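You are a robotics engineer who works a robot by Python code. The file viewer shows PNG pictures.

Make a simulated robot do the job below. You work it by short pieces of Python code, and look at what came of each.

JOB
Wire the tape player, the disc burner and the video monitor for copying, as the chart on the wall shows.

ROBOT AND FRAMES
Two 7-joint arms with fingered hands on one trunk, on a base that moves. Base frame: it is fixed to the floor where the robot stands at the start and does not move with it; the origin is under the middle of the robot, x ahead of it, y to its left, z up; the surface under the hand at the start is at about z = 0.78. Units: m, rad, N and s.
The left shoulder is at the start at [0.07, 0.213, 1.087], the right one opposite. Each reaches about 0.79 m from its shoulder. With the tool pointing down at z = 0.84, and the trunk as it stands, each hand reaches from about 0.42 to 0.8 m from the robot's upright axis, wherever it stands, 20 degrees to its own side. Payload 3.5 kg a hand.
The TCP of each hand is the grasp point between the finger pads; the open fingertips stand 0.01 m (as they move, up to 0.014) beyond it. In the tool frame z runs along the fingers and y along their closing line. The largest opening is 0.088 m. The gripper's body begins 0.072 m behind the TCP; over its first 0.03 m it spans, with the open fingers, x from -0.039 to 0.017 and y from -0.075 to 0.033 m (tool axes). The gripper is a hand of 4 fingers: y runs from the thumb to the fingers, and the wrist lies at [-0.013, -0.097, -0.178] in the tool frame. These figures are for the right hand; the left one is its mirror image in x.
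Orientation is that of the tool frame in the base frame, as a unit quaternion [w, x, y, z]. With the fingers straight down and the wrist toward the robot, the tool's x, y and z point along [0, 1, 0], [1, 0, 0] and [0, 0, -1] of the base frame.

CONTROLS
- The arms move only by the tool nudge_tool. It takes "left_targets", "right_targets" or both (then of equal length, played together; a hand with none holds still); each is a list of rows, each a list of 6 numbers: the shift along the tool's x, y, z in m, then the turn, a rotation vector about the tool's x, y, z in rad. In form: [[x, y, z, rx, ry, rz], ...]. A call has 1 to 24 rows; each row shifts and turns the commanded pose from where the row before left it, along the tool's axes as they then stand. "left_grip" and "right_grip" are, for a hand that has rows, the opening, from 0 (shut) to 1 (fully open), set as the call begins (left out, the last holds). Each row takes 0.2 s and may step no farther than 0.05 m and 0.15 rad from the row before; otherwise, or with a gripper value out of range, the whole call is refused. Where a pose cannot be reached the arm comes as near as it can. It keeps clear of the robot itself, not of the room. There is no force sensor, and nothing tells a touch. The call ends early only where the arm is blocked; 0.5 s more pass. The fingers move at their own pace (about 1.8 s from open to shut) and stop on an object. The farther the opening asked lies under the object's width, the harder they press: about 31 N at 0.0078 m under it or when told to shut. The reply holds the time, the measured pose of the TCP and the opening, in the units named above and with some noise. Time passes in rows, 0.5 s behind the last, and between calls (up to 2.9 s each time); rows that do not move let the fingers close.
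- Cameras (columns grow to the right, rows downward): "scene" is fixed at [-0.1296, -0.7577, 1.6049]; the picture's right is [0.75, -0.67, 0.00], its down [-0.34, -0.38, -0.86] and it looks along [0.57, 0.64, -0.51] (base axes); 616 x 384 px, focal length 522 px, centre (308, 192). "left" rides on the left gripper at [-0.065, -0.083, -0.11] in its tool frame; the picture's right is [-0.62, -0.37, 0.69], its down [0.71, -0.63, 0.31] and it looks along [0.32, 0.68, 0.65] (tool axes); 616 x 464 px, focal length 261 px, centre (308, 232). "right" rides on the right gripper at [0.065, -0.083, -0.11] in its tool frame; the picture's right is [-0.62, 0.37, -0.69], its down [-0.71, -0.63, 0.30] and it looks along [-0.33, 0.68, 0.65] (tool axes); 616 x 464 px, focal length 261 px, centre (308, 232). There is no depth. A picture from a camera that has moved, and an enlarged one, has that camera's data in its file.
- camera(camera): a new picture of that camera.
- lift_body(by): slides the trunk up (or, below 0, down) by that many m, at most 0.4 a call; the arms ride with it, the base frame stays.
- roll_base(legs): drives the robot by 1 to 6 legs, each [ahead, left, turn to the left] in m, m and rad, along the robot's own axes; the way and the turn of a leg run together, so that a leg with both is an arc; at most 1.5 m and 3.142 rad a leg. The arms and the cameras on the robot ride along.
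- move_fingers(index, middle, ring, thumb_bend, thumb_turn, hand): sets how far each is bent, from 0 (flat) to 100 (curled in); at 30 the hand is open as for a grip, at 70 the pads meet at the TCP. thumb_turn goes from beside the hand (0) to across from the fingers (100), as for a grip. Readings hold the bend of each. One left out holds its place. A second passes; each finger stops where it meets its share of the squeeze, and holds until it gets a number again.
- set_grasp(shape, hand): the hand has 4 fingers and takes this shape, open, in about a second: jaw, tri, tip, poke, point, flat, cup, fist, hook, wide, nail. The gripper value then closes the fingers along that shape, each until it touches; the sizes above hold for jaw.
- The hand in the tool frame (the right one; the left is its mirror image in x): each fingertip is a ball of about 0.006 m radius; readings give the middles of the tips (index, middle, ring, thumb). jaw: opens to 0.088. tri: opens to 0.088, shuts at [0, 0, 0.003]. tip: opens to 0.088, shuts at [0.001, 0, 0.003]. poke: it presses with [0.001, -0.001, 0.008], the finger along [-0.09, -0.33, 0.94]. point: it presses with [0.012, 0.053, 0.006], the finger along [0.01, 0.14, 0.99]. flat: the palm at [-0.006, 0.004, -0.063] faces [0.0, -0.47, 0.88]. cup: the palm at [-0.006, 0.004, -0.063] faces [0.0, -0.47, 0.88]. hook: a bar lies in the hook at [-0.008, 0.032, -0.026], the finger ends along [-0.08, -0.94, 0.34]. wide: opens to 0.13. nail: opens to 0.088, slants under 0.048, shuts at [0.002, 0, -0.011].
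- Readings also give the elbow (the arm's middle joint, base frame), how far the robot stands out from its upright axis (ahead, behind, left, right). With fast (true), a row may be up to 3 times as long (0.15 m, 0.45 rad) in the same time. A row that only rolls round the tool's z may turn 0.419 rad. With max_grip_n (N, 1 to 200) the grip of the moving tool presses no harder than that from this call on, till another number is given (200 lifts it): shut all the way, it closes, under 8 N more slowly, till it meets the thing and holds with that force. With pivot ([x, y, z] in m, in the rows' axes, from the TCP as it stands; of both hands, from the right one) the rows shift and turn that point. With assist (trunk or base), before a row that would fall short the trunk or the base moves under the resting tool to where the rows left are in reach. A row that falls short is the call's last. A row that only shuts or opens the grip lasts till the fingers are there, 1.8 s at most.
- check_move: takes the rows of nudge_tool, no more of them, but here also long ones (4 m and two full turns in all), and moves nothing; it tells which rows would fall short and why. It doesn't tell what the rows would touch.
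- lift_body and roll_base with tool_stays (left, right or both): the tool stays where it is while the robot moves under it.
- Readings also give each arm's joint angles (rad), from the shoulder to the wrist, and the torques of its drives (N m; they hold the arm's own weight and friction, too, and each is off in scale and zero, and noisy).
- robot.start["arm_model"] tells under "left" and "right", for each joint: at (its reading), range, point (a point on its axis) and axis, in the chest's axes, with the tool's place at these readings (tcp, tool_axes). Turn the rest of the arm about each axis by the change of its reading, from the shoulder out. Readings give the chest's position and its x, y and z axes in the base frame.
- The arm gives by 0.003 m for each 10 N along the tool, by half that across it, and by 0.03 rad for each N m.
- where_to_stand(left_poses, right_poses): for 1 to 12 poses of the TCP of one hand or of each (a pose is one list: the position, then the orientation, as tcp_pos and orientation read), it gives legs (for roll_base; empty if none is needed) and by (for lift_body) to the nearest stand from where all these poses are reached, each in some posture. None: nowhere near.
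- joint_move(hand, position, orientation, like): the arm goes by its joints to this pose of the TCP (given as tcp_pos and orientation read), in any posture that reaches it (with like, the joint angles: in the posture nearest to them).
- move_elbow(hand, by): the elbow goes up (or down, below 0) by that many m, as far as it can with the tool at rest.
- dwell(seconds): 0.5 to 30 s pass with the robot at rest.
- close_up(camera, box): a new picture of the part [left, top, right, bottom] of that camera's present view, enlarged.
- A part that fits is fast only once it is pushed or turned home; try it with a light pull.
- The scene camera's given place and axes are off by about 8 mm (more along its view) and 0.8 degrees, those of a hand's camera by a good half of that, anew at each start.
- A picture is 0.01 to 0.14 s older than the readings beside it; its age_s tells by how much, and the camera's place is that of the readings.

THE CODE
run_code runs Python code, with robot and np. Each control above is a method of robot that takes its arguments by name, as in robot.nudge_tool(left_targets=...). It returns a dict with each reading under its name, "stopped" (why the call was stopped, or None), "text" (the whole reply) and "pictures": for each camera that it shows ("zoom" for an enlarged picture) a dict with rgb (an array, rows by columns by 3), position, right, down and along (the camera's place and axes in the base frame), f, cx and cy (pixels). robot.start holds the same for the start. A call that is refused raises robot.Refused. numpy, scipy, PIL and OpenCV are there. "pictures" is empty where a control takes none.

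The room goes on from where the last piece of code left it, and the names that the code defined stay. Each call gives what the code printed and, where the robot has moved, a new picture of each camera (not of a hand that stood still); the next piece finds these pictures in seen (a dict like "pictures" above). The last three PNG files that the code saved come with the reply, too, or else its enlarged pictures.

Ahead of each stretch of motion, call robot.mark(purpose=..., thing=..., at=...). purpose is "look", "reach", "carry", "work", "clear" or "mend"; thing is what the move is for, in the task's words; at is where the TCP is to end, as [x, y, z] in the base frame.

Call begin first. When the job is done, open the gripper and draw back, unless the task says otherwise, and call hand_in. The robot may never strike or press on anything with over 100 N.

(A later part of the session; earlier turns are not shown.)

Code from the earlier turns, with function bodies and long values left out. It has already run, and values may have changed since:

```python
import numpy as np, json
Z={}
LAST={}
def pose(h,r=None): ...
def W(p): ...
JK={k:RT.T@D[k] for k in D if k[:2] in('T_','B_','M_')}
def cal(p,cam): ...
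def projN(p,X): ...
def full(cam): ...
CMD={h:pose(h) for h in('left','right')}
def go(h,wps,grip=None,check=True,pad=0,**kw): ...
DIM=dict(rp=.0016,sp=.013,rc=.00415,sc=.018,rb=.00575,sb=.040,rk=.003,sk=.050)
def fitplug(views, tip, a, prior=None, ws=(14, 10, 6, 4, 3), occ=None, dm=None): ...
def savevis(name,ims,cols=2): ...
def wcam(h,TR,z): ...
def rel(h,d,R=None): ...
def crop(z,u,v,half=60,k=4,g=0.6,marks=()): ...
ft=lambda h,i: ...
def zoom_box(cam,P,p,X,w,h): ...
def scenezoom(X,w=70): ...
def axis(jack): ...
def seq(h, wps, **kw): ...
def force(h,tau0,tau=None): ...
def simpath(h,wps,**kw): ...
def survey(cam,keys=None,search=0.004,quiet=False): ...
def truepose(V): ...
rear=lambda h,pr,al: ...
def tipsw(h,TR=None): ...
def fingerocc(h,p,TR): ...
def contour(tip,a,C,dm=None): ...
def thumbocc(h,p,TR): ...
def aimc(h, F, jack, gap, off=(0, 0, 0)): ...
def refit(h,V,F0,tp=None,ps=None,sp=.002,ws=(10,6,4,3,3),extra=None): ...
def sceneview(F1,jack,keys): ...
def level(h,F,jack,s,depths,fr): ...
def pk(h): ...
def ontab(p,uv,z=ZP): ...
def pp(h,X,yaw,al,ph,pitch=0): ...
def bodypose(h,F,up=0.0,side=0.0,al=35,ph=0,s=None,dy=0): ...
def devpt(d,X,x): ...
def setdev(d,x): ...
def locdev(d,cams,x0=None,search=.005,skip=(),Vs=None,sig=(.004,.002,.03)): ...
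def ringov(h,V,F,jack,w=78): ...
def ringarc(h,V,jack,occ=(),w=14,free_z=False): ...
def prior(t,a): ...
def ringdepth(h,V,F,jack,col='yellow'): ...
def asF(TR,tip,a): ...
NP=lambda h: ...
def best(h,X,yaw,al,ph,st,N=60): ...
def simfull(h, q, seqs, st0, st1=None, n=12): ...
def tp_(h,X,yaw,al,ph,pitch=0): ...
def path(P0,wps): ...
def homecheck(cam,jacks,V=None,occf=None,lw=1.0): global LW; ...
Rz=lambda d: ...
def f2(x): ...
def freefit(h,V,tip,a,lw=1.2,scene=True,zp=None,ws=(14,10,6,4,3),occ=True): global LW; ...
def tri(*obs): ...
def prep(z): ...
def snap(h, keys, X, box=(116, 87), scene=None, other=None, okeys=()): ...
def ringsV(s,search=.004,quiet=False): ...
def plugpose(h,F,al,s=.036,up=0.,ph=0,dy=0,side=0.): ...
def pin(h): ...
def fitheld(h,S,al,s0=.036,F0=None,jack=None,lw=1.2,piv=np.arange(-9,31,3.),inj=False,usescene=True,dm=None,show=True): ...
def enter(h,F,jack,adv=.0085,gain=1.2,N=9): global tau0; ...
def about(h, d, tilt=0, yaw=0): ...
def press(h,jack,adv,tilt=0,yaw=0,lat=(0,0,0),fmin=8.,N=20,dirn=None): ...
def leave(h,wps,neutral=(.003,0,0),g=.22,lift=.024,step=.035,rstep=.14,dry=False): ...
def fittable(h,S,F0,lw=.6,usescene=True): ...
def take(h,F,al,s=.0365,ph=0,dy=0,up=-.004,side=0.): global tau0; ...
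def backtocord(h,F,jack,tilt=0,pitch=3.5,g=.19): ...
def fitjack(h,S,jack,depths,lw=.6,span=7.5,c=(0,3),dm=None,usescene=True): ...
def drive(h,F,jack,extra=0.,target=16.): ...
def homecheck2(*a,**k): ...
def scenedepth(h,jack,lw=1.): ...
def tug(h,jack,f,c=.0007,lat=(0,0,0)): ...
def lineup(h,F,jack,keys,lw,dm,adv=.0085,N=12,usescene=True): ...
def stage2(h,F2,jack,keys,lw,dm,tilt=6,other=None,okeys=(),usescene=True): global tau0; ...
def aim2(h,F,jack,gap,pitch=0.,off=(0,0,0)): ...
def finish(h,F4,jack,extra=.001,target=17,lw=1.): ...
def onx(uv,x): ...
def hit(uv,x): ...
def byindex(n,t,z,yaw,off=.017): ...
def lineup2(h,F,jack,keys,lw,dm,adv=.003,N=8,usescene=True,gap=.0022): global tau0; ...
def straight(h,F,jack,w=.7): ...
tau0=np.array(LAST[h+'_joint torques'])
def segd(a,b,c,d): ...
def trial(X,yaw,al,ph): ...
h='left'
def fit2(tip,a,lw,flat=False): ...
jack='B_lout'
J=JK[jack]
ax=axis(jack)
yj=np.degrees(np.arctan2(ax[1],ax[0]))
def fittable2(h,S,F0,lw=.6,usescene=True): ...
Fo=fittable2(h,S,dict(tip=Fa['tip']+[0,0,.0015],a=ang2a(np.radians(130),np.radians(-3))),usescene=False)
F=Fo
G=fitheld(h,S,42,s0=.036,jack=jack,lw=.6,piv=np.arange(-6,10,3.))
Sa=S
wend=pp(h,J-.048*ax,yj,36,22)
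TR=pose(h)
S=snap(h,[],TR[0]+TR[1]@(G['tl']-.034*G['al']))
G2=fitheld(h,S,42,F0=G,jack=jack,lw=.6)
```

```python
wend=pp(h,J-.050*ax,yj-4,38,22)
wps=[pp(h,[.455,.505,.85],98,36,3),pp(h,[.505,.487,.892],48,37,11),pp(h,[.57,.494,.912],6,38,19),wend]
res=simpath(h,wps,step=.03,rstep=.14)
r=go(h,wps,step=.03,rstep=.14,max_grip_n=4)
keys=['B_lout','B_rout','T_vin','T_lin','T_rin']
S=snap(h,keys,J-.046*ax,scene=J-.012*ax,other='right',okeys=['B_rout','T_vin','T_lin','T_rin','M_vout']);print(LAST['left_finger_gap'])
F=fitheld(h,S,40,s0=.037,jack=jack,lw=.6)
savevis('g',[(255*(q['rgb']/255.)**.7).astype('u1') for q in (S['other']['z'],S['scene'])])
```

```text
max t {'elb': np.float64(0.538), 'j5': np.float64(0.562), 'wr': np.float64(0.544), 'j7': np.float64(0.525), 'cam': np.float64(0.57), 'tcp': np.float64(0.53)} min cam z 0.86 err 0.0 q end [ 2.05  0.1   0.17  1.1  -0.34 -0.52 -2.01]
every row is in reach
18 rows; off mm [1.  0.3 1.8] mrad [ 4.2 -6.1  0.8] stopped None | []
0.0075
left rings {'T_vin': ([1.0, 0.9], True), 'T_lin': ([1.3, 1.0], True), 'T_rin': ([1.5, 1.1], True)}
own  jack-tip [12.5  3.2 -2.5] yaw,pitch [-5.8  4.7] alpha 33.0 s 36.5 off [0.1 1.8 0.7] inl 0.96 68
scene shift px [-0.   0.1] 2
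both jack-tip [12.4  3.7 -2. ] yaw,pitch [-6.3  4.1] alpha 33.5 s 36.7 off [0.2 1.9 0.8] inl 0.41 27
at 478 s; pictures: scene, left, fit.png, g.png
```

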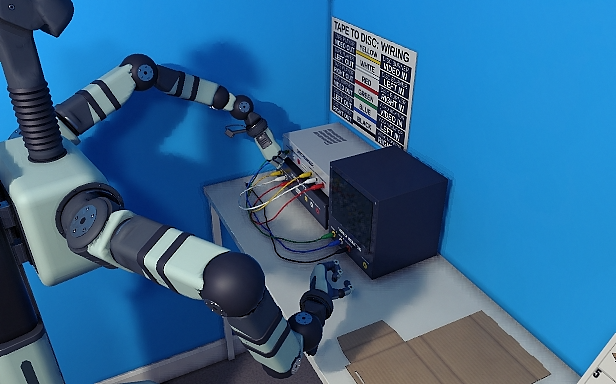

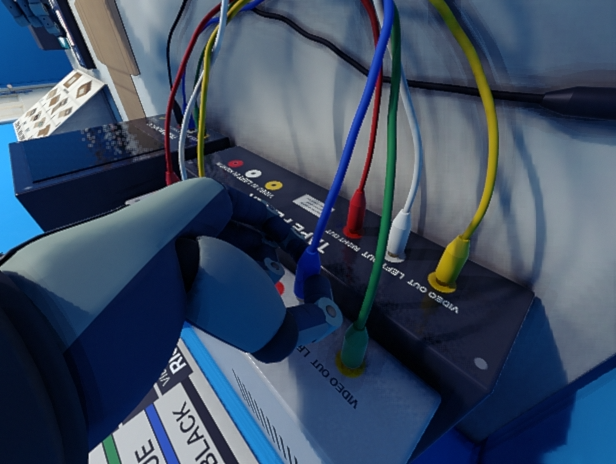

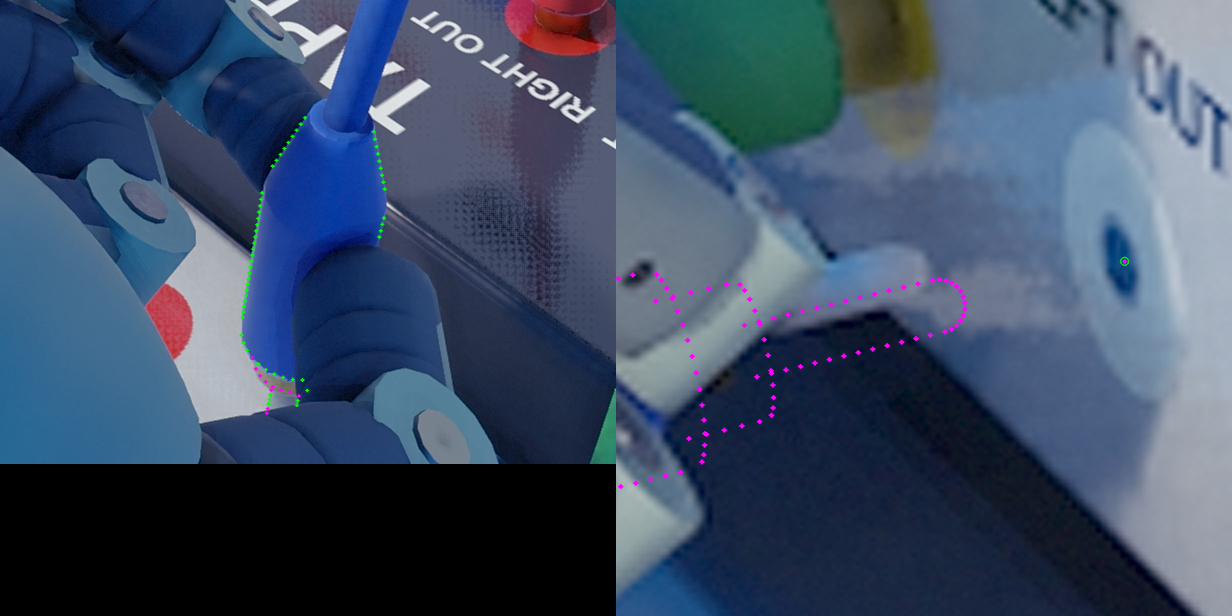

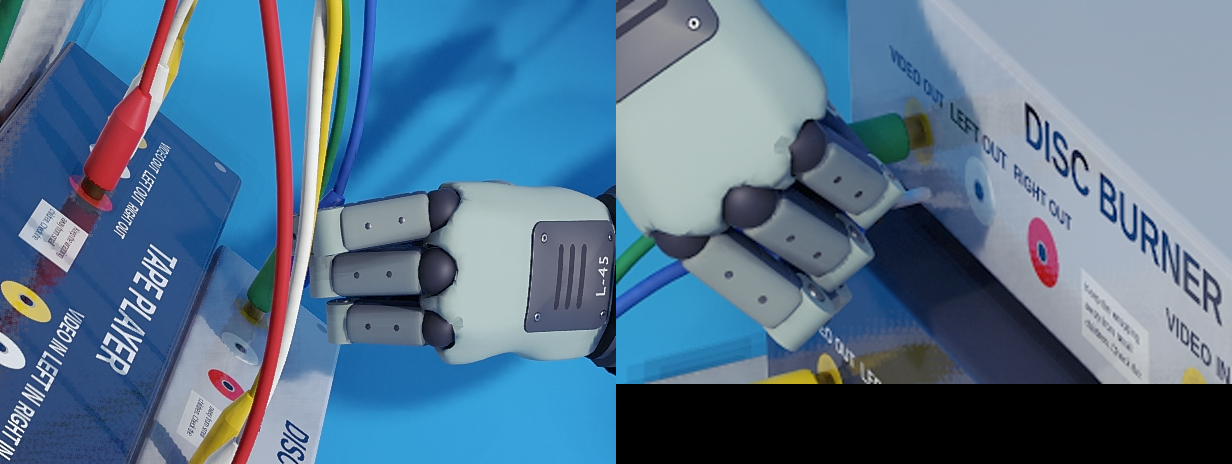

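```python
def refit_tip(F,S,uv=None,sig=.00025,scale=4,show=True,inj=None):
    # own-camera outline, plus the centre of the pin's round end picked in the scene crop
    ps=F['ps'];TR=F['TR'];m=TR[0]+TR[1]@(0.5*(ft(h,0)+ft(h,3)))
    def prior(t,a):
        d=m-t;e=d-(d@a)*a;r=[e@TR[1][:,1]/(.0002 if uv is None else .002),a@TR[1][:,1]/.06]
        if uv is not None:
            X=t-.0016*a;r+=list((projN(ps,X)-(np.array(F['uv0'])+np.array(uv)/scale))/ps['f']*((X-ps['position'])@ps['along'])/sig*3)
        return np.array(r)
    G=fitplug(F['vs'],F['tip'],F['a'],ws=(5,4,3),occ=F['oc'],prior=prior,dm=DML);d=m-G['tip']
    print('jack-tip',np.round((J-G['tip'])*1000,1),'yaw,pitch',np.round(np.degrees([np.arctan2(G['a'][1],G['a'][0])-np.arctan2(ax[1],ax[0]),np.arcsin(G['a'][2])]),1),'s',round(-d@G['a']*1000,1),'off',np.round((d-(d@G['a'])*G['a'])*1000,1),'inl',round(G['inl'],2))
    u,v=np.array(F['uv0'])+77;im=crop(S['scene'],u,v,77,4,marks=[(*q,.1) for q in projN(ps,contour(G['tip'],G['a'],ps['position'])[0])]+[(*projN(ps,J),1)])
    G=dict(F,tip=G['tip'],a=G['a'],tl=TR[1].T@(G['tip']-TR[0]),al=TR[1].T@G['a'],depth=(G['tip']-J)@ax,inl=G['inl'],vis=G['vis'],im=im);return G
ims=[]
for k in(1,1.015,1.03):
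    DML={kk:(v*k if kk[0]=='r' else v) for kk,v in DIM.items()};G=refit_tip(F,S);ims.append(G['im'])
u,v=np.array(F['uv0'])+77;ims.append(crop(S['scene'],u,v,77,4));savevis('fit',ims,2)
```

```text
jack-tip [14.5  2.7 -2.6] yaw,pitch [-7.1  2.8] s 34.6 off [ 0.1  0.7 -0.8] inl 0.87
jack-tip [14.4  3.  -2.1] yaw,pitch [-7.7  2.1] s 34.7 off [ 0.1  0.7 -0.7] inl 0.75
jack-tip [14.1  2.8 -2. ] yaw,pitch [-7.3  1.8] s 34.8 off [ 0.1  0.6 -0.7] inl 0.65
at 478 s; pictures: fit.png
```

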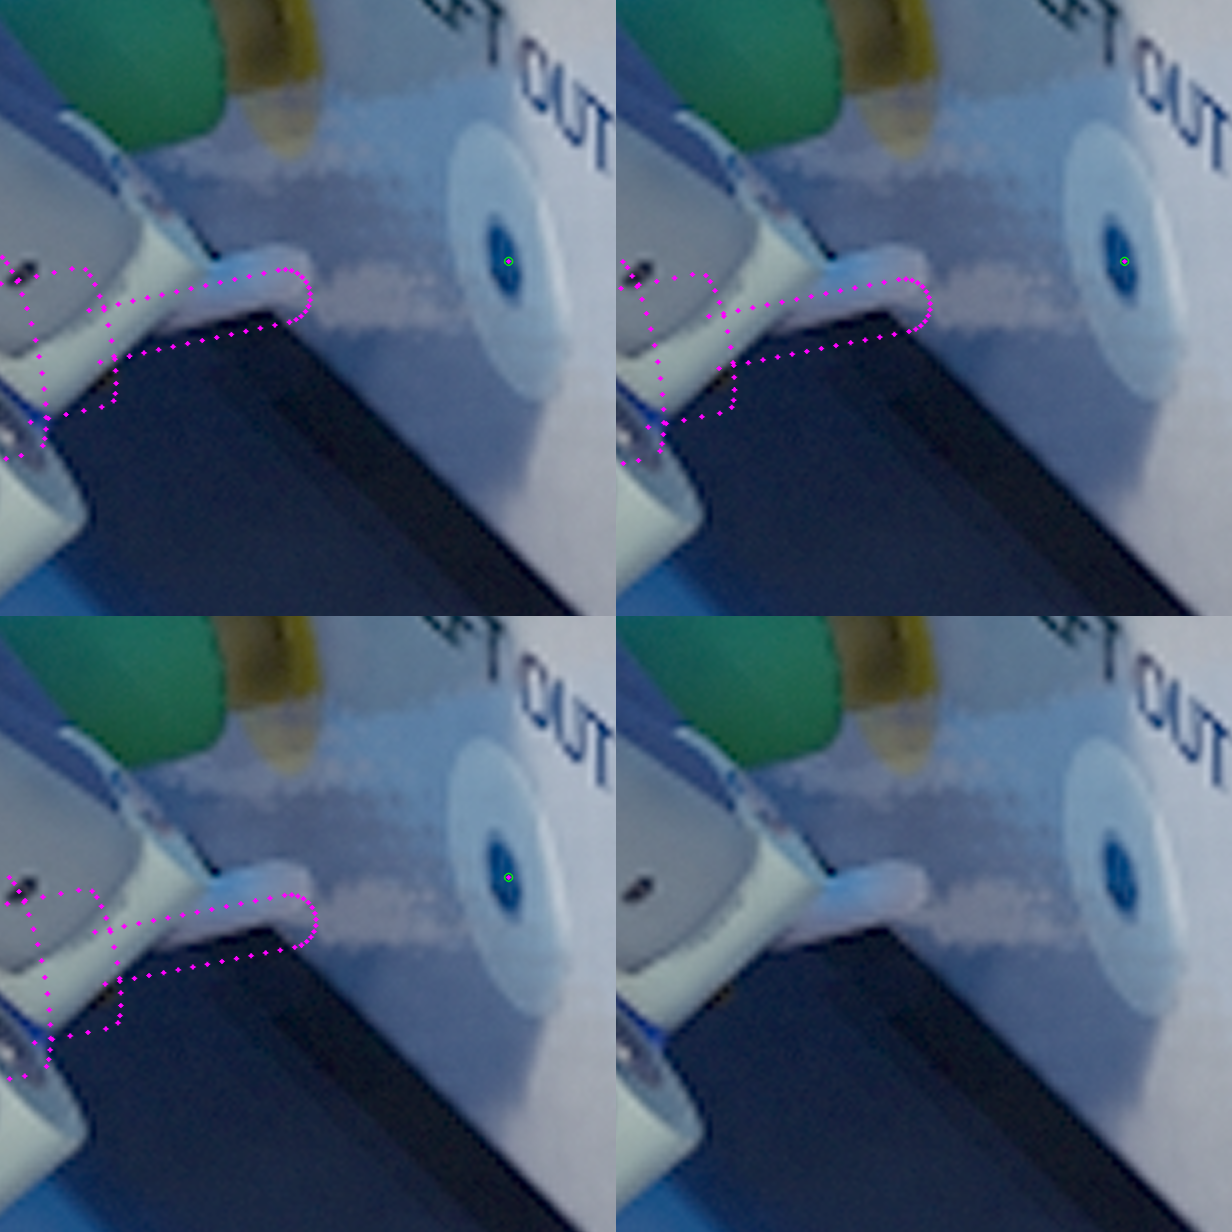

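```python
ims=[];Gs=[]
for k in(.975,.99,1.):
    DML={kk:(v*k if kk[0]=='r' else v) for kk,v in DIM.items()};G=refit_tip(F,S,uv=(285,273),sig=.00012);ims+=[G['im']];Gs.append(G)
savevis('fit',ims+[g['vis'][0] for g in Gs],3)
```

```text
jack-tip [14.1  2.  -3.8] yaw,pitch [-5.2  5.5] s 35.0 off [ 0.1  1.1 -0.3] inl 0.79
jack-tip [14.   1.9 -3.8] yaw,pitch [-5.4  5.2] s 35.0 off [ 0.1  0.9 -0.5] inl 0.72
jack-tip [13.9  1.7 -3.7] yaw,pitch [-5.3  4.9] s 35.0 off [ 0.1  0.8 -0.5] inl 0.68
at 478 s; pictures: fit.png
```

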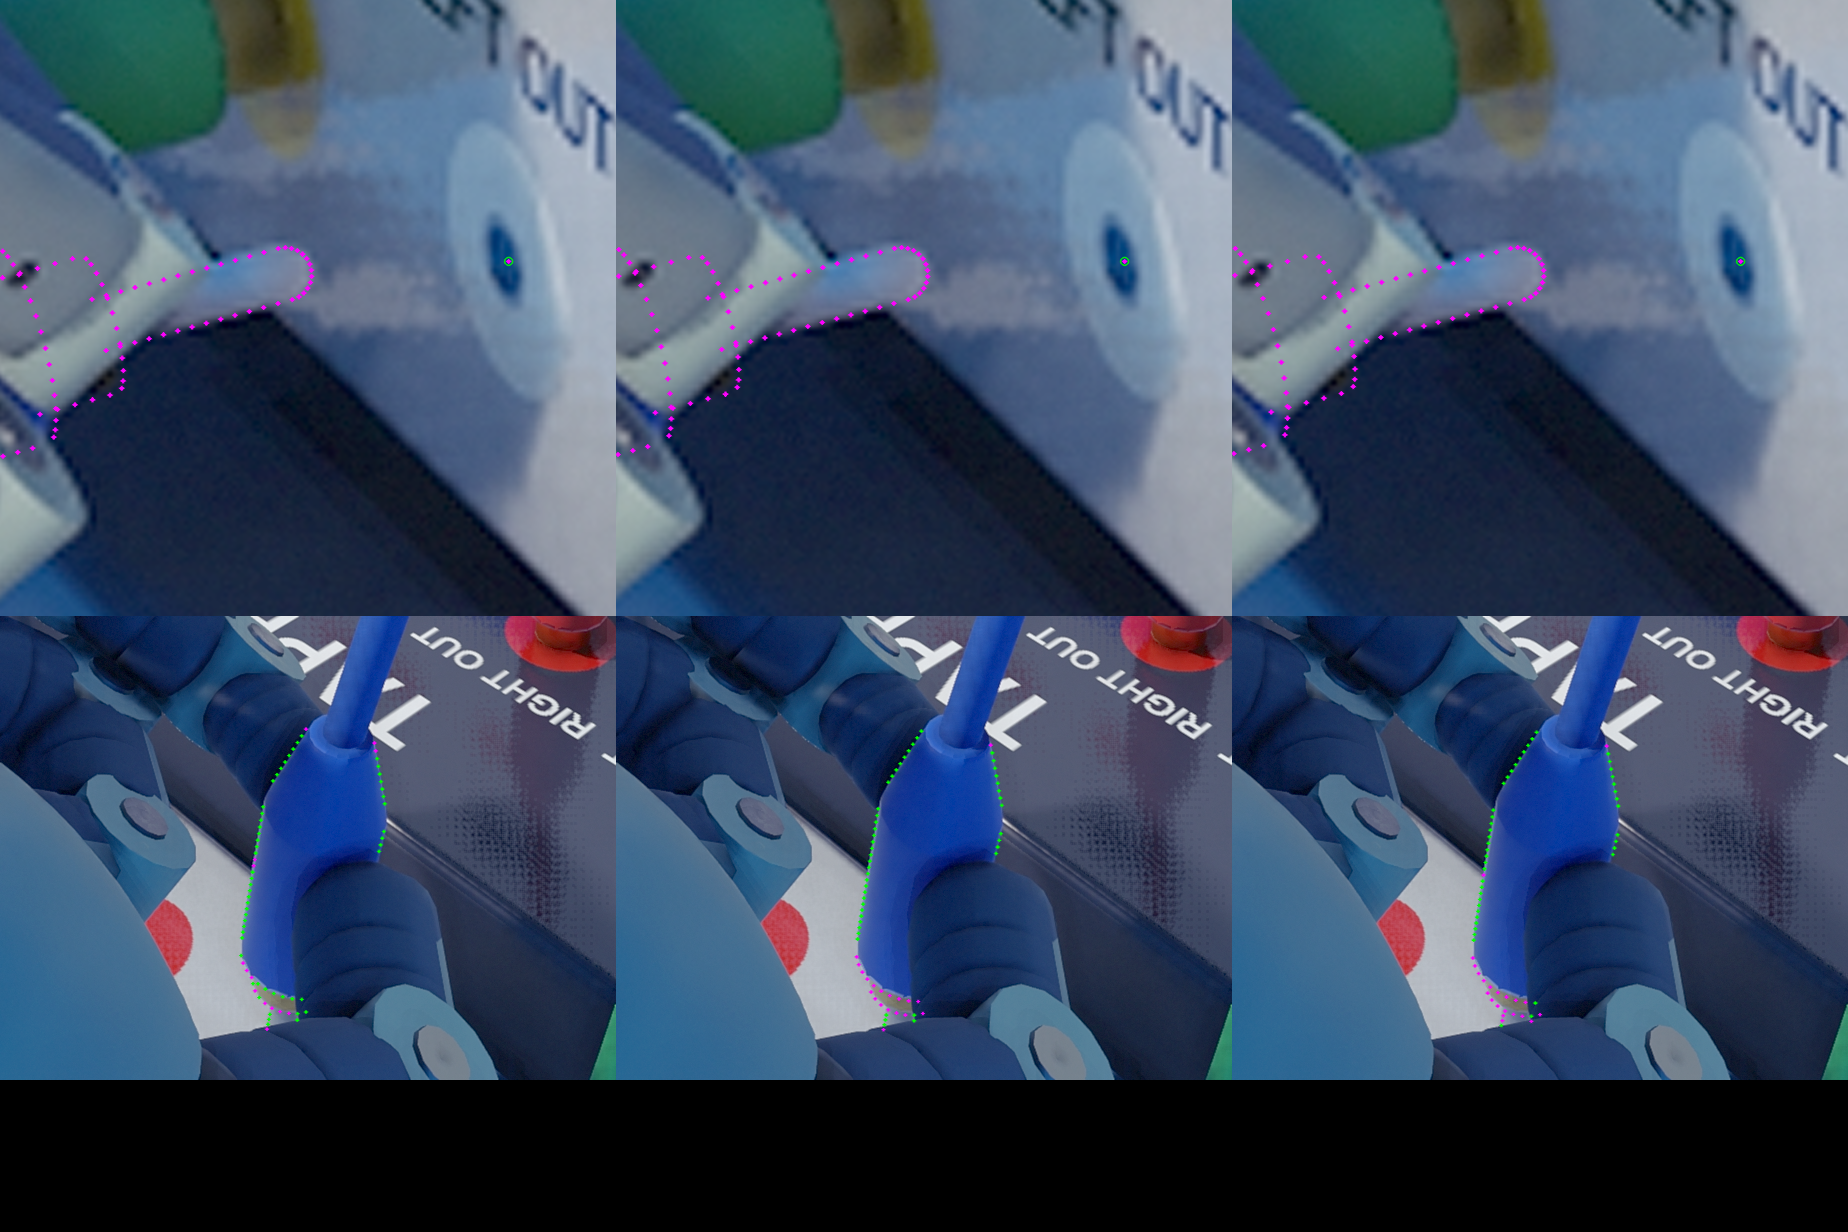

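```python
DML={kk:(v*.98 if kk[0]=='r' else v) for kk,v in DIM.items()};G=Gs[0];okeys=['B_rout','T_vin','T_lin','T_rin','M_vout']
robot.mark(purpose='work',thing='blue cable into the burner LEFT OUT',at=W(J-.03*ax))
go(h,[aim2(h,G,jack,.0035,pitch=-.5,off=(0,0,-.0003))],n=3,check=False)
def look3(F0,inj=False,lw=.6):
    global S
    S=snap(h,keys,J-.036*ax,scene=J-.006*ax,other='right',okeys=okeys);print(LAST['left_finger_gap'])
    F=fitheld(h,S,35,F0=F0,jack=jack,lw=lw,usescene=False,dm=DML,inj=inj,show=False)
    TO=truepose(ringsV(S['other']));zo=S['other']['z'];po=wcam('right',TO,zo);F['po']=po;u,v=projN(po,J-.004*ax);F['uvo']=(u-51,v-51)
    io_=crop(zo,u,v,51,6,marks=[(*q,.02) for q in projN(po,contour(F['tip'],F['a'],po['position'])[0])[::3]]+[(*projN(po,J),.3)])
    u,v=np.array(F['uv0'])+77;ps=F['ps'];is_=crop(S['scene'],u,v,77,4,marks=[(*q,.02) for q in projN(ps,contour(F['tip'],F['a'],ps['position'])[0])[::3]]+[(*projN(ps,J),.3)])
    savevis('fit',[is_,io_,F['vis'][0]],3);return F
F1=look3(G)
```

```text
3 rows; off mm [-1.7  2.3  2.4] mrad [-0.7 -7.6 -2.9] stopped None | []
0.0075
left rings {'T_vin': ([0.9, 0.1], True), 'T_lin': ([0.9, 0.0], True), 'T_rin': ([1.0, 0.1], True)}
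own  jack-tip [ 6.8 -1.5 -0.4] yaw,pitch [-2.4 -1.7] alpha 33.0 s 33.2 off [-0.1 -0.  -1.7] inl 0.91 69
scene shift px [0. 0.] 2
right rings {'T_vin': ([-4.8, 1.2], True), 'T_lin': ([-4.2, 1.3], True), 'T_rin': ([-3.7, 1.2], True), 'M_vout': ([-1.2, 1.0], True)}
at 479 s; pictures: scene, left, fit.png
```

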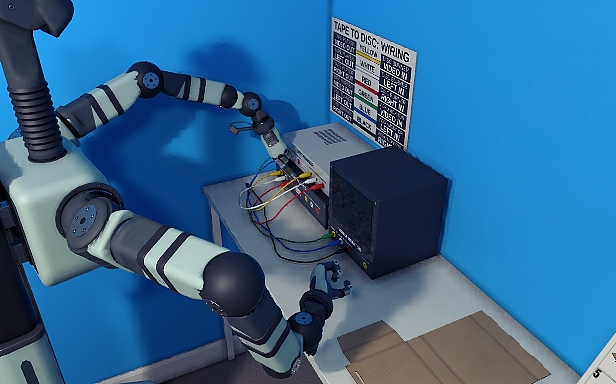

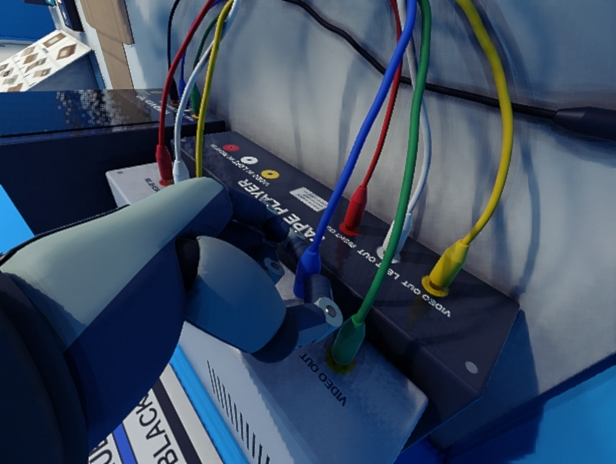

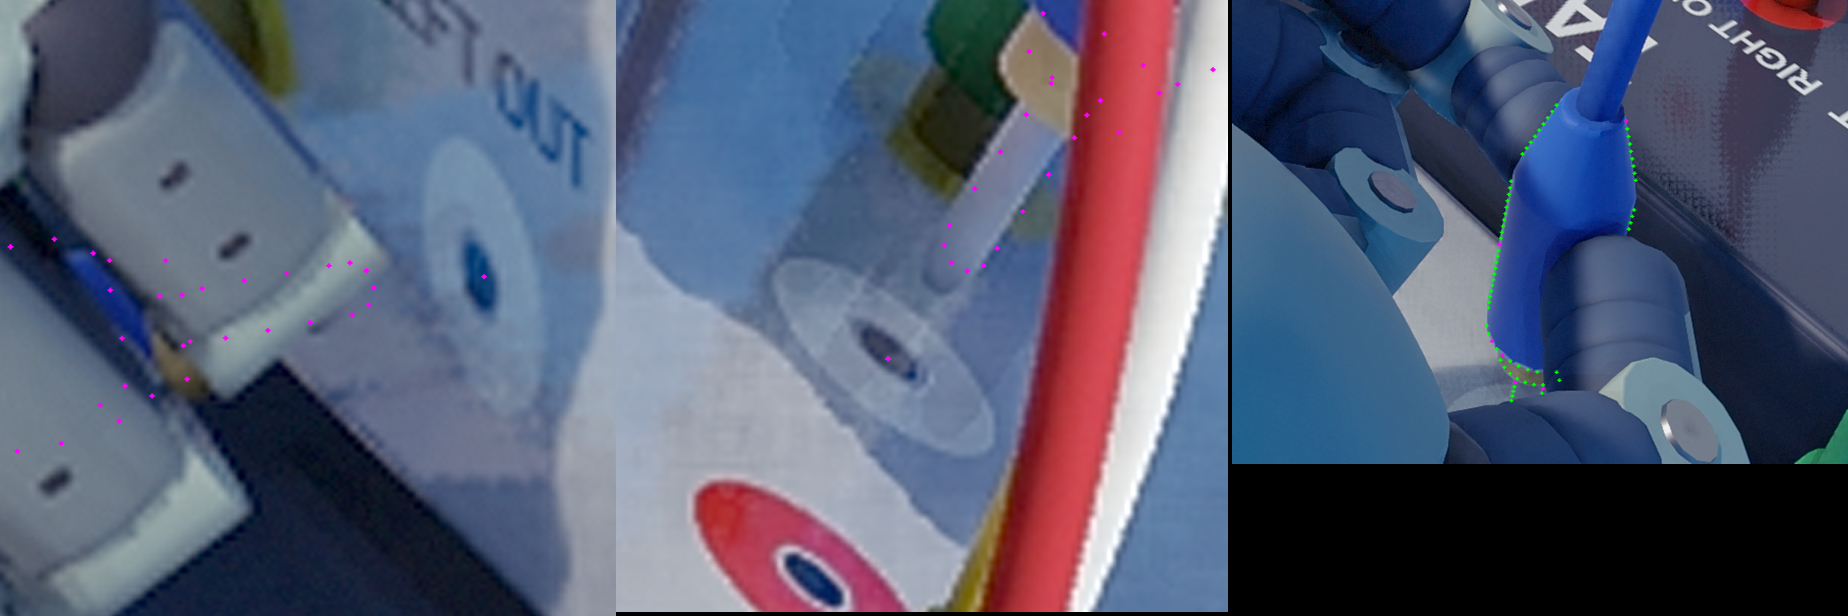

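```python
def both3(F,uv,inj=False,sig=.00012,dj=(0,0)):
    po=F['po'];TR=F['TR'];m=TR[0]+TR[1]@(0.5*(ft(h,0)+ft(h,3)))
    def prior(t,a):
        d=m-t;e=d-(d@a)*a;r=[e@TR[1][:,1]/.002,a@TR[1][:,1]/.06];X=t-.0016*a
        r+=list((projN(po,X)-(np.array(F['uvo'])+(np.array(uv)+dj)/6))/po['f']*((X-po['position'])@po['along'])/sig*3)
        return np.array(r)
    G=fitplug(F['vs'],F['tip'],F['a'],ws=(5,4,3),occ=F['oc'],prior=prior,dm=DML);d=m-G['tip']
    print('jack-tip',np.round((J-G['tip'])*1000,1),'yaw,pitch',np.round(np.degrees([np.arctan2(G['a'][1],G['a'][0])-np.arctan2(ax[1],ax[0]),np.arcsin(G['a'][2])]),1),'s',round(-d@G['a']*1000,1),'off',np.round((d-(d@G['a'])*G['a'])*1000,1),'inl',round(G['inl'],2))
    u,v=np.array(F['uvo'])+51;io_=crop(S['other']['z'],u,v,51,6,marks=[(*q,.02) for q in projN(po,contour(G['tip'],G['a'],po['position'])[0])[::2]]+[(*projN(po,J),.3)])
    u,v=np.array(F['uv0'])+77;ps=F['ps'];is_=crop(S['scene'],u,v,77,4,marks=[(*q,.02) for q in projN(ps,contour(G['tip'],G['a'],ps['position'])[0])[::2]]+[(*projN(ps,J),.3)])
    savevis('fit',[is_,io_,G['vis'][0]],3)
    return dict(F,tip=G['tip'],a=G['a'],tl=TR[1].T@(G['tip']-TR[0]),al=TR[1].T@G['a'],depth=(G['tip']-J)@ax,inl=G['inl'])
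print('true-cmd',np.round((F1['TR'][0]-CMD[h][0])*1000,1),'before',np.round((F['TR'][0]-wend[0])*1000,1),LAST['left_joint torques'])
G1=both3(F1,(951-616,266),dj=(2,2))
# where do the seated plugs' rings appear in the left camera, against the prediction?
P=full(h);TR=F1['TR'];ims=[]
for k in('B_vout','T_vout','T_rout'):
    z=zoom_box(h,P,wcam(h,TR,P),JK[k],103,78);p=wcam(h,TR,z);u,v=projN(p,JK[k]);t=np.linspace(0,2*np.pi,50)[:,None]
    ring=JK[k]+.00853*(np.cos(t)*[0,1,0]+np.sin(t)*[0,0,1]);a=axis(k)
    ims.append(crop(z,u,v,150,2,marks=[(*q,.02) for q in projN(p,ring)]+[(*q,.02) for q in projN(p,contour(JK[k]+.0135*a,a,p['position'])[0])[::2]]))
savevis('g',ims,3)
```

```text
true-cmd [-0.3  2.8  1.4] before [1.3 1.1 1.4] [17.14, 0.3, 1.35, -4.84, -0.34, 0.27, -0.02]
jack-tip [ 5.1 -1.2 -0.4] yaw,pitch [-0.9  0.8] s 35.0 off [ 0.   1.1 -0.2] inl 0.67
at 479 s; pictures: fit.png, g.png
```

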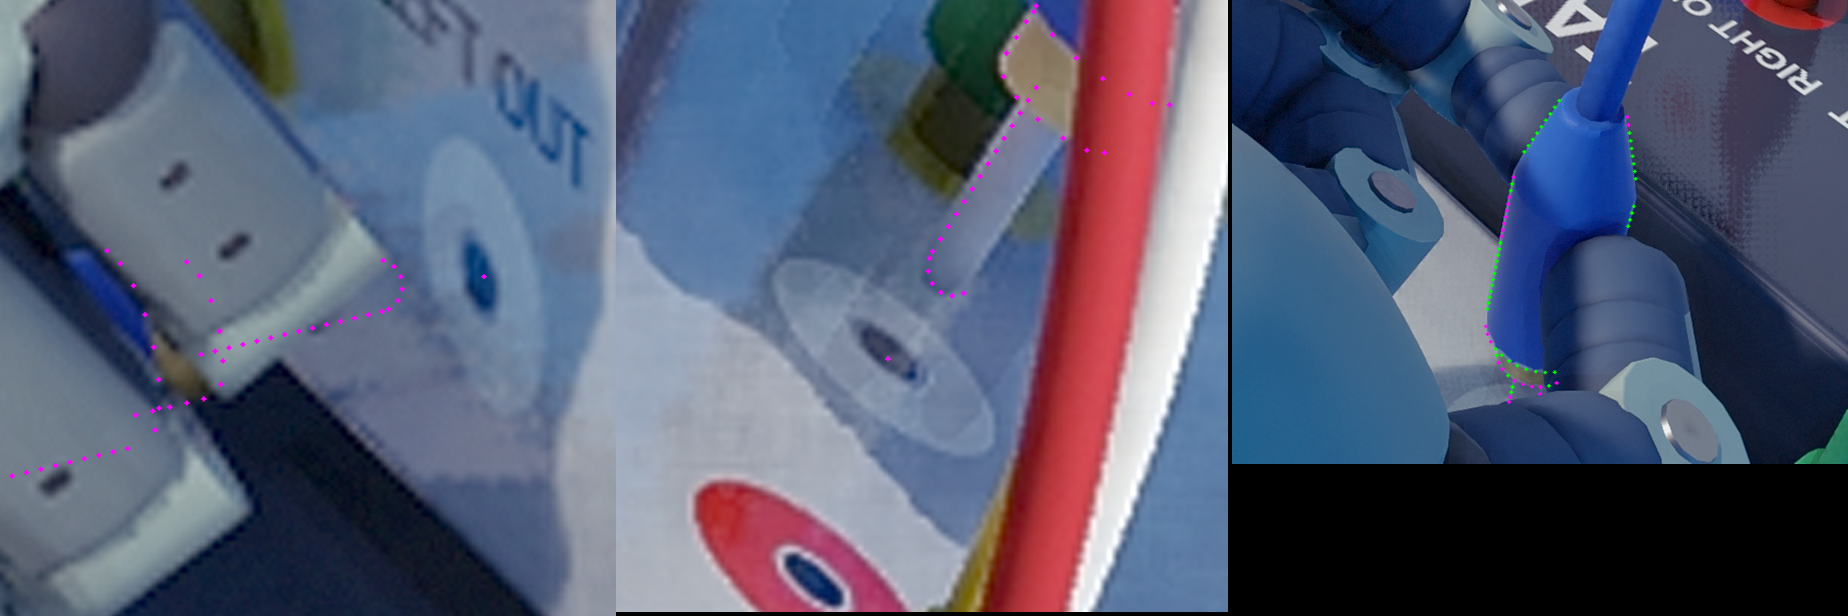

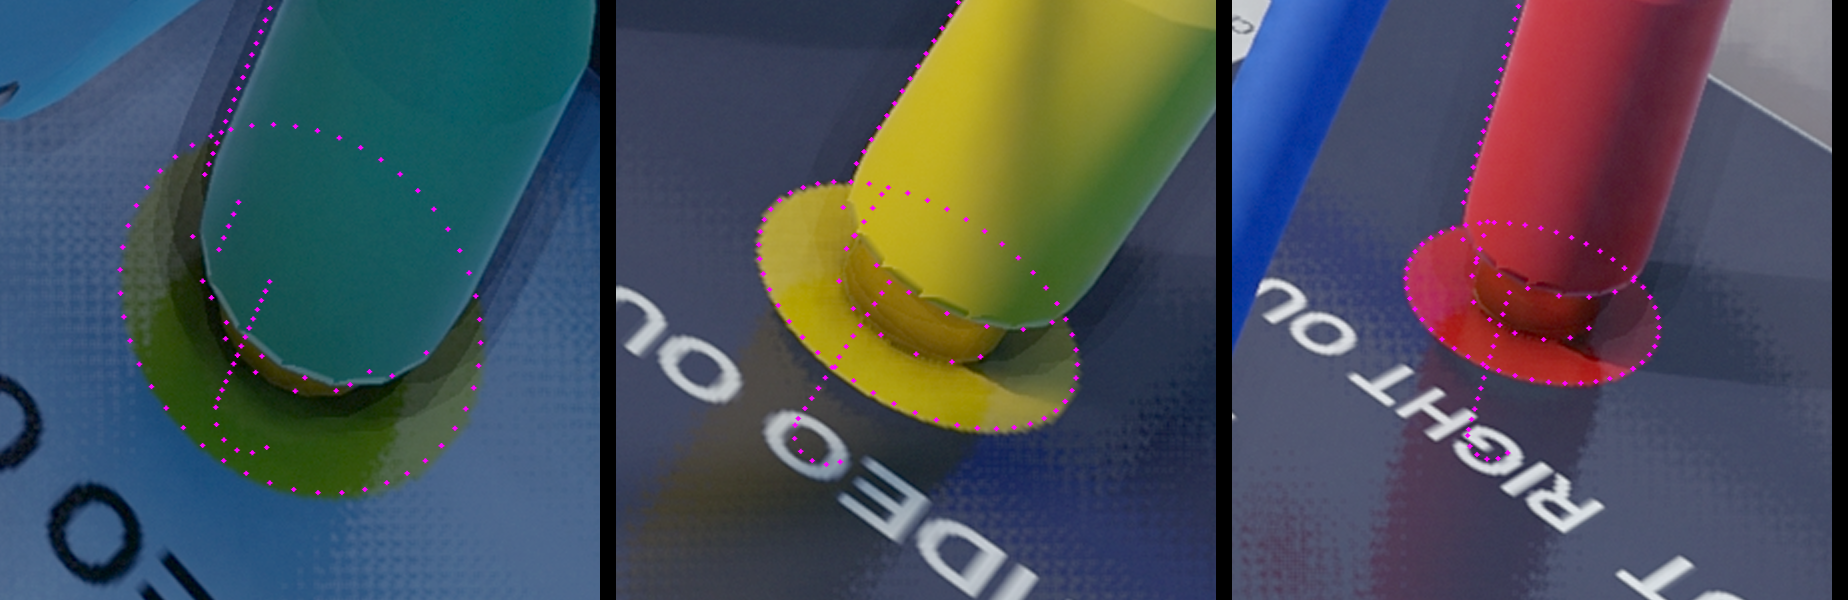

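```python
def ease(h,F1,jack,b,adv=.003,N=6,gain=1.15):
    global tau0
    J=JK[jack];ax=axis(jack);e=J+np.array(b)-(F1['tip']-.0016*F1['a']);g=e@ax-.0016;lat=(e-(e@ax)*ax)*gain;print('lat',np.round(lat*1000,1),'gap',round(g*1000,1))
    tau0=np.array(LAST[h+'_joint torques']);seq(h,[rel(h,lat+ax*d) for d in(g*.3,g*.75,g+.0012,g+adv)],max_grip_n=N);print('force',force(h,tau0)[0],LAST[h+'_finger_gap'])
ease(h,G1,jack,(0,0,-.0001))
F2=look3(G1)
```

```text
lat [ 0.  -1.4 -0.6] gap 5.1
4 rows; off mm [-1.5  1.4  2. ] mrad [-0.7 -7.6 -2.9] stopped None tau [17.33, -0.28, 1.32, -5.38, -0.36, 0.46, 0.0] tips [-0.0023  0.008  -0.0108] [-0.0016 -0.012  -0.0106]
force [ 0.9117 -0.0502  0.1887] 0.0075
0.0075
left rings {'T_vin': ([-1.5, -1.0], True), 'T_lin': ([-1.7, -1.0], True), 'T_rin': ([-1.9, -1.0], True)}
own  jack-tip [-2.8  0.5  0.4] yaw,pitch [0.6 1.2] alpha 31.4 s 34.7 off [-0.   1.1  0. ] inl 0.74 68
scene shift px [0.1 0.1] 1
right rings {'T_vin': ([-4.8, 1.2], True), 'T_lin': ([-4.2, 1.2], True), 'T_rin': ([-3.8, 1.1], True), 'M_vout': ([-1.3, 0.9], True)}
at 480 s; pictures: scene, left, fit.png
```

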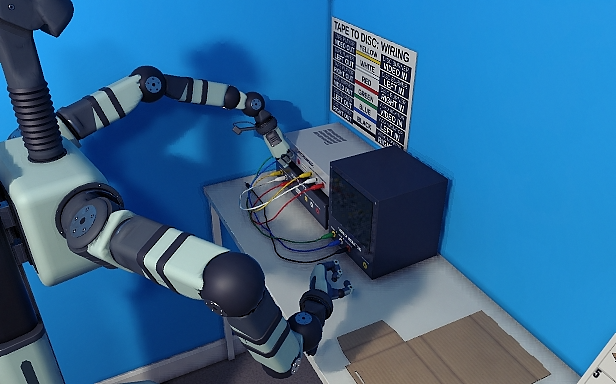

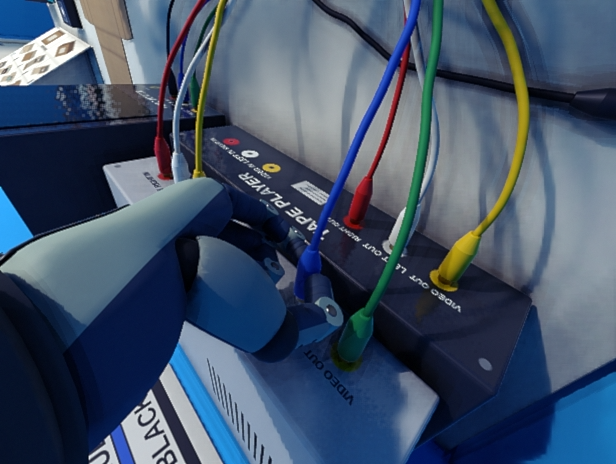

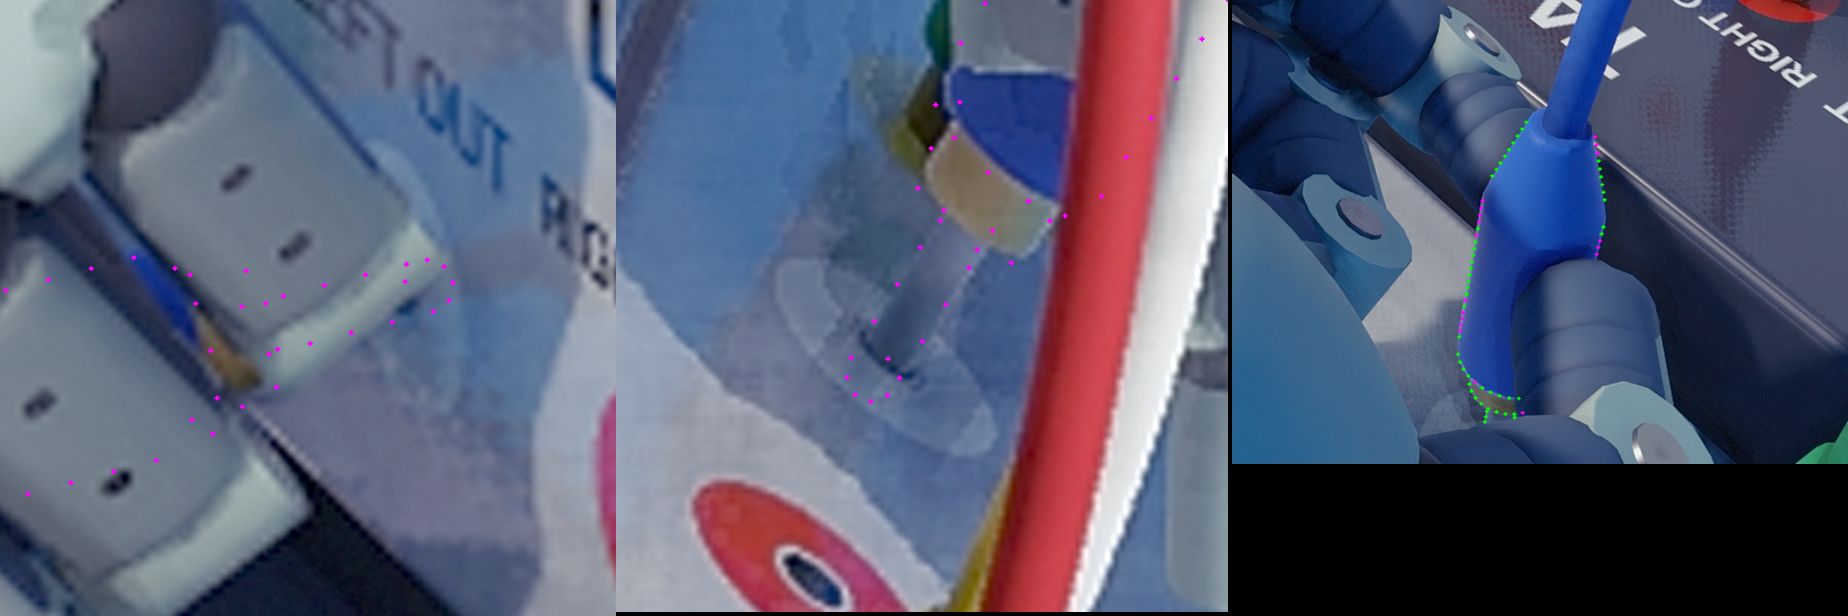

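```python
seq(h,[rel(h,ax*d+np.array([0,0,.0004])*min(1,d/.003)) for d in(.001,.0035,.006)],max_grip_n=11);print('force',force(h,tau0)[0],LAST[h+'_finger_gap'])
F2=look3(F2,inj=True);print(F2['depth'])
```

```text
3 rows; off mm [-1.7  1.9  2.4] mrad [-2.6 -7.7 -3.5] stopped None tau [18.26, 0.0, 1.24, -5.95, -0.38, 0.87, -0.06] tips [-0.0023  0.008  -0.0108] [-0.0017 -0.0116 -0.0118]
force [2.7451 0.3071 0.7295] 0.0074
0.0074
left rings {'T_vin': ([-0.5, 0.2], True), 'T_lin': ([-0.5, 0.2], True), 'T_rin': ([-0.3, 0.3], True)}
own  jack-tip [-5.9 -0.2 -0.1] yaw,pitch [ 0.7 -1.5] alpha 34.0 s 32.6 off [-0.   0.4 -0.6] inl 0.92 63
scene shift px [0.1 0.1] 1
right rings {'T_vin': ([-5.0, 1.2], True), 'T_lin': ([-4.4, 1.3], True), 'T_rin': ([-3.9, 1.2], True), 'M_vout': ([-1.3, 1.0], True)}
0.005944943793909658
at 482 s; pictures: scene, left, fit.png
```

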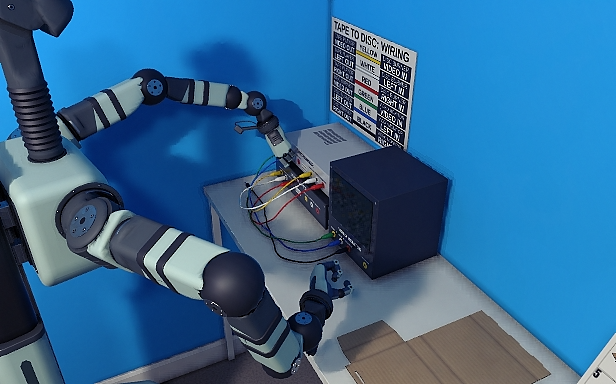

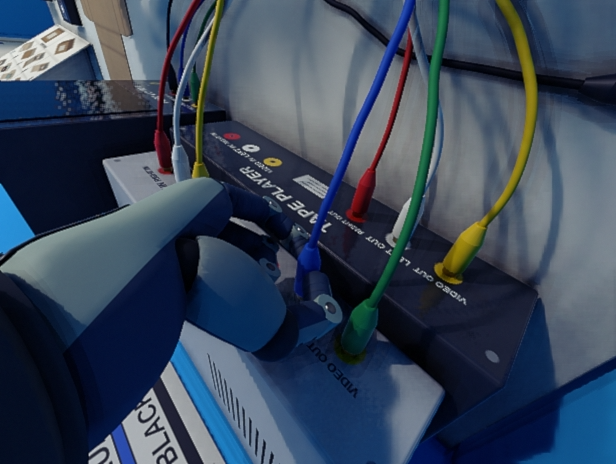

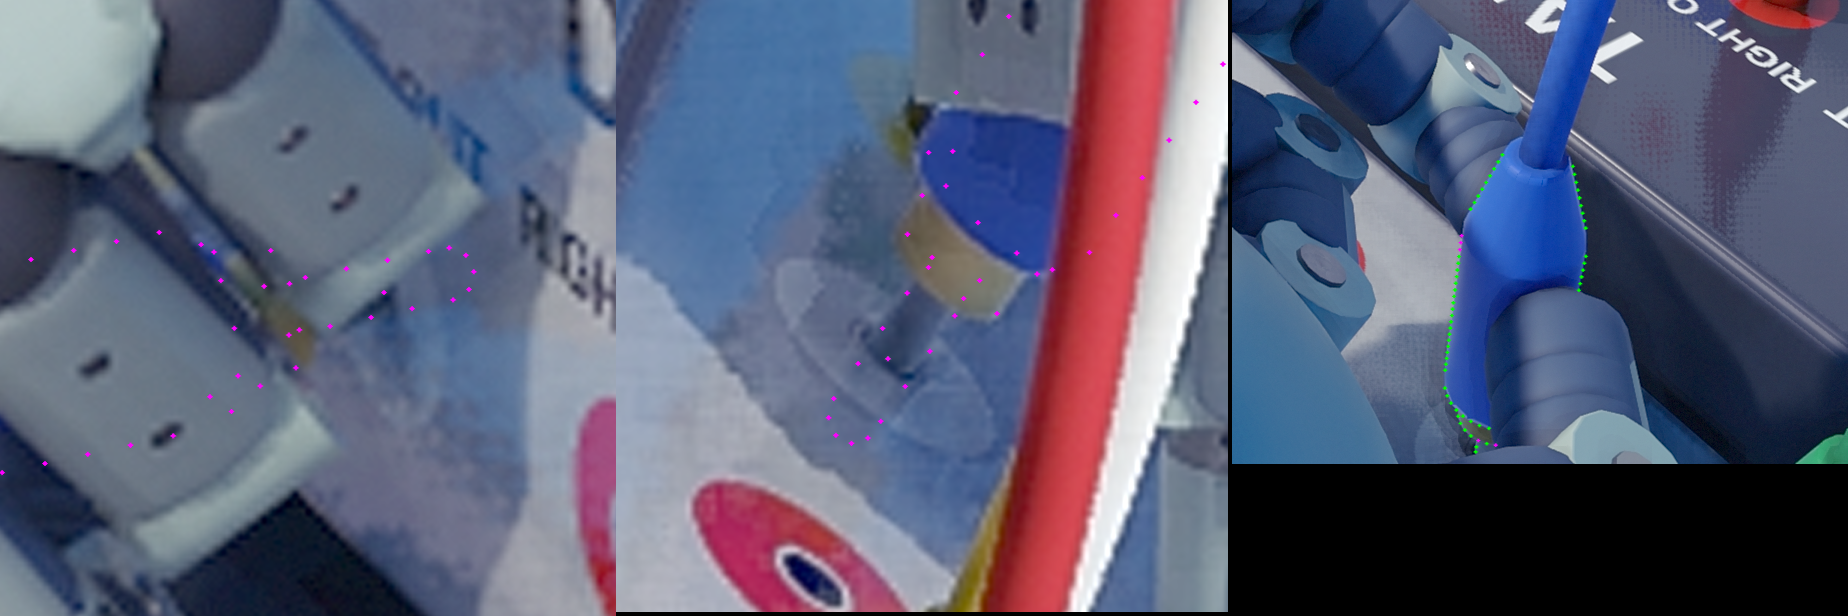

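```python
robot.mark(purpose='work',thing='blue cable into the burner LEFT OUT',at=W(J-.04*ax))
F4=stage2(h,F2,jack,keys,.6,DML,tilt=6,usescene=False)
F5=straight(h,F4,jack,.6)
def sideview(F,name='side'):
    P=full('right');V=survey('right',keys=okeys,quiet=True);TO=truepose(V);zo=zoom_box('right',P,wcam('right',TO,P),J-.02*ax,103,78);po=wcam('right',TO,zo);u,v=projN(po,J-.014*ax)
    io_=crop(zo,u,v,77,4,marks=[(*q,.02) for q in projN(po,contour(F['tip'],F['a'],po['position'])[0])]+[(*projN(po,J),.3)])
    zs=scenezoom(J-.015*ax,50);ps=cal(zs,'scene');u,v=projN(ps,J-.014*ax);is_=crop(zs,u,v,77,4,marks=[(*q,.02) for q in projN(ps,contour(F['tip'],F['a'],ps['position'])[0])]+[(*projN(ps,J),.3)])
    savevis(name,[is_,io_])
sideview(F4)
```

```text
back [-24.3  -0.   -3. ]
5 rows; off mm [0.4 1.4 2.3] mrad [ 2.9 -3.8  3.6] stopped None tau [15.76, -0.14, 1.3, -4.82, -0.37, 0.09, 0.06] tips [-0.0031  0.0146 -0.0096] [-0.0022 -0.0153 -0.0118]
left rings {'T_vin': ([-1.5, 1.2], True), 'T_lin': ([-1.6, 1.2], True), 'T_rin': ([-1.6, 1.2], True)}
depth mm 10.5 yaw,pitch [6.  7.4] pinch s 61.3 off axis [-0.9  5.5  2.6] true-cmd [0.  2.2 1. ] inl 0.9 29
STOP
pinch off jack axis [-0.   0.2 -4.1]
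at 484 s; pictures: scene, left, fit.png, side.png
```

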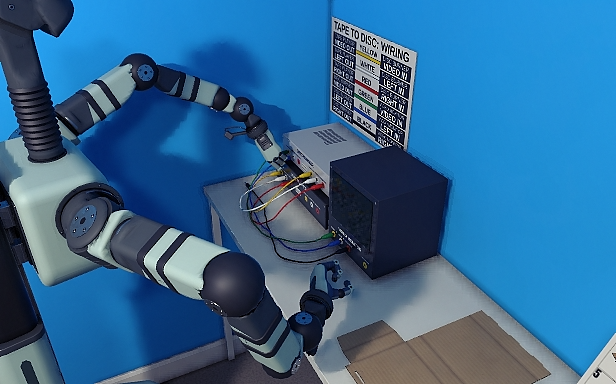

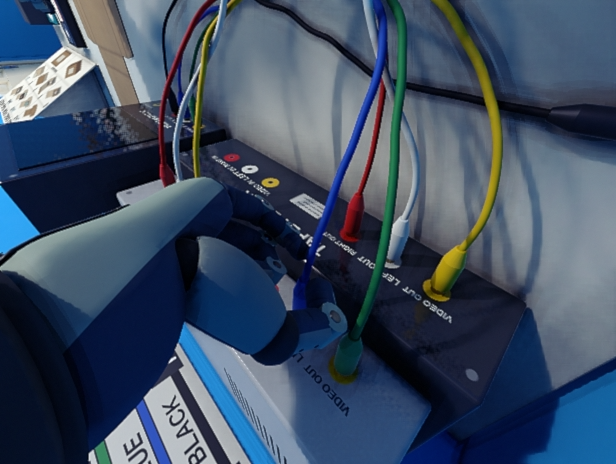

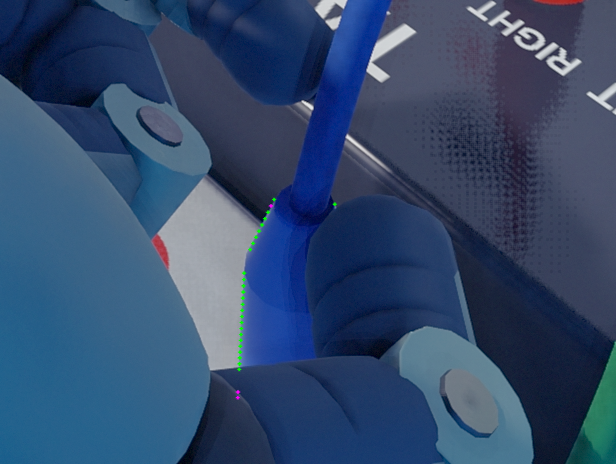

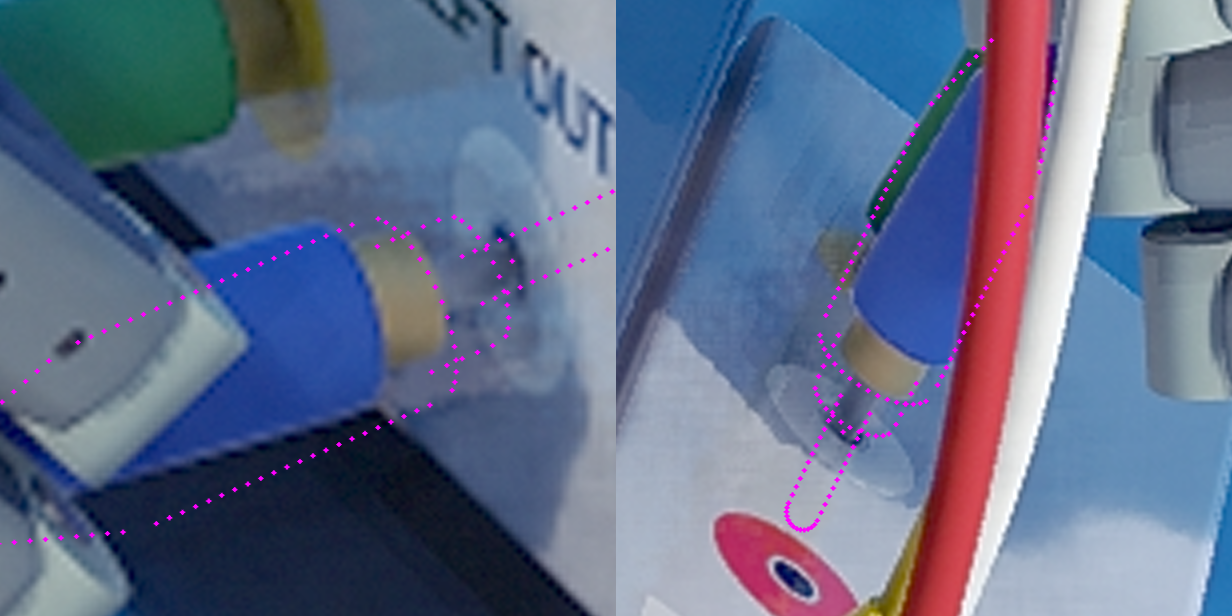

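```python
S=snap(h,keys,J-.042*ax,scene=J-.015*ax,other='right',okeys=okeys)
S2={k:v for k,v in S.items() if k!='other'}
F3=fitjack(h,S2,jack,[5,6,7],dm=DML,lw=.6,usescene=True);sideview(F3)
```

```text
left rings {'T_vin': ([-1.5, 1.2], True), 'T_lin': ([-1.6, 1.2], True), 'T_rin': ([-1.6, 1.2], True)}
scene shift px [0.1 0.2] 1
depth mm 6.7 yaw,pitch [1.4 3.3] pinch s 57.7 off axis [ 0.   1.6 -1. ] true-cmd [0.  2.2 1. ] inl 0.96 51
at 484 s; pictures: fit.png, side.png
```

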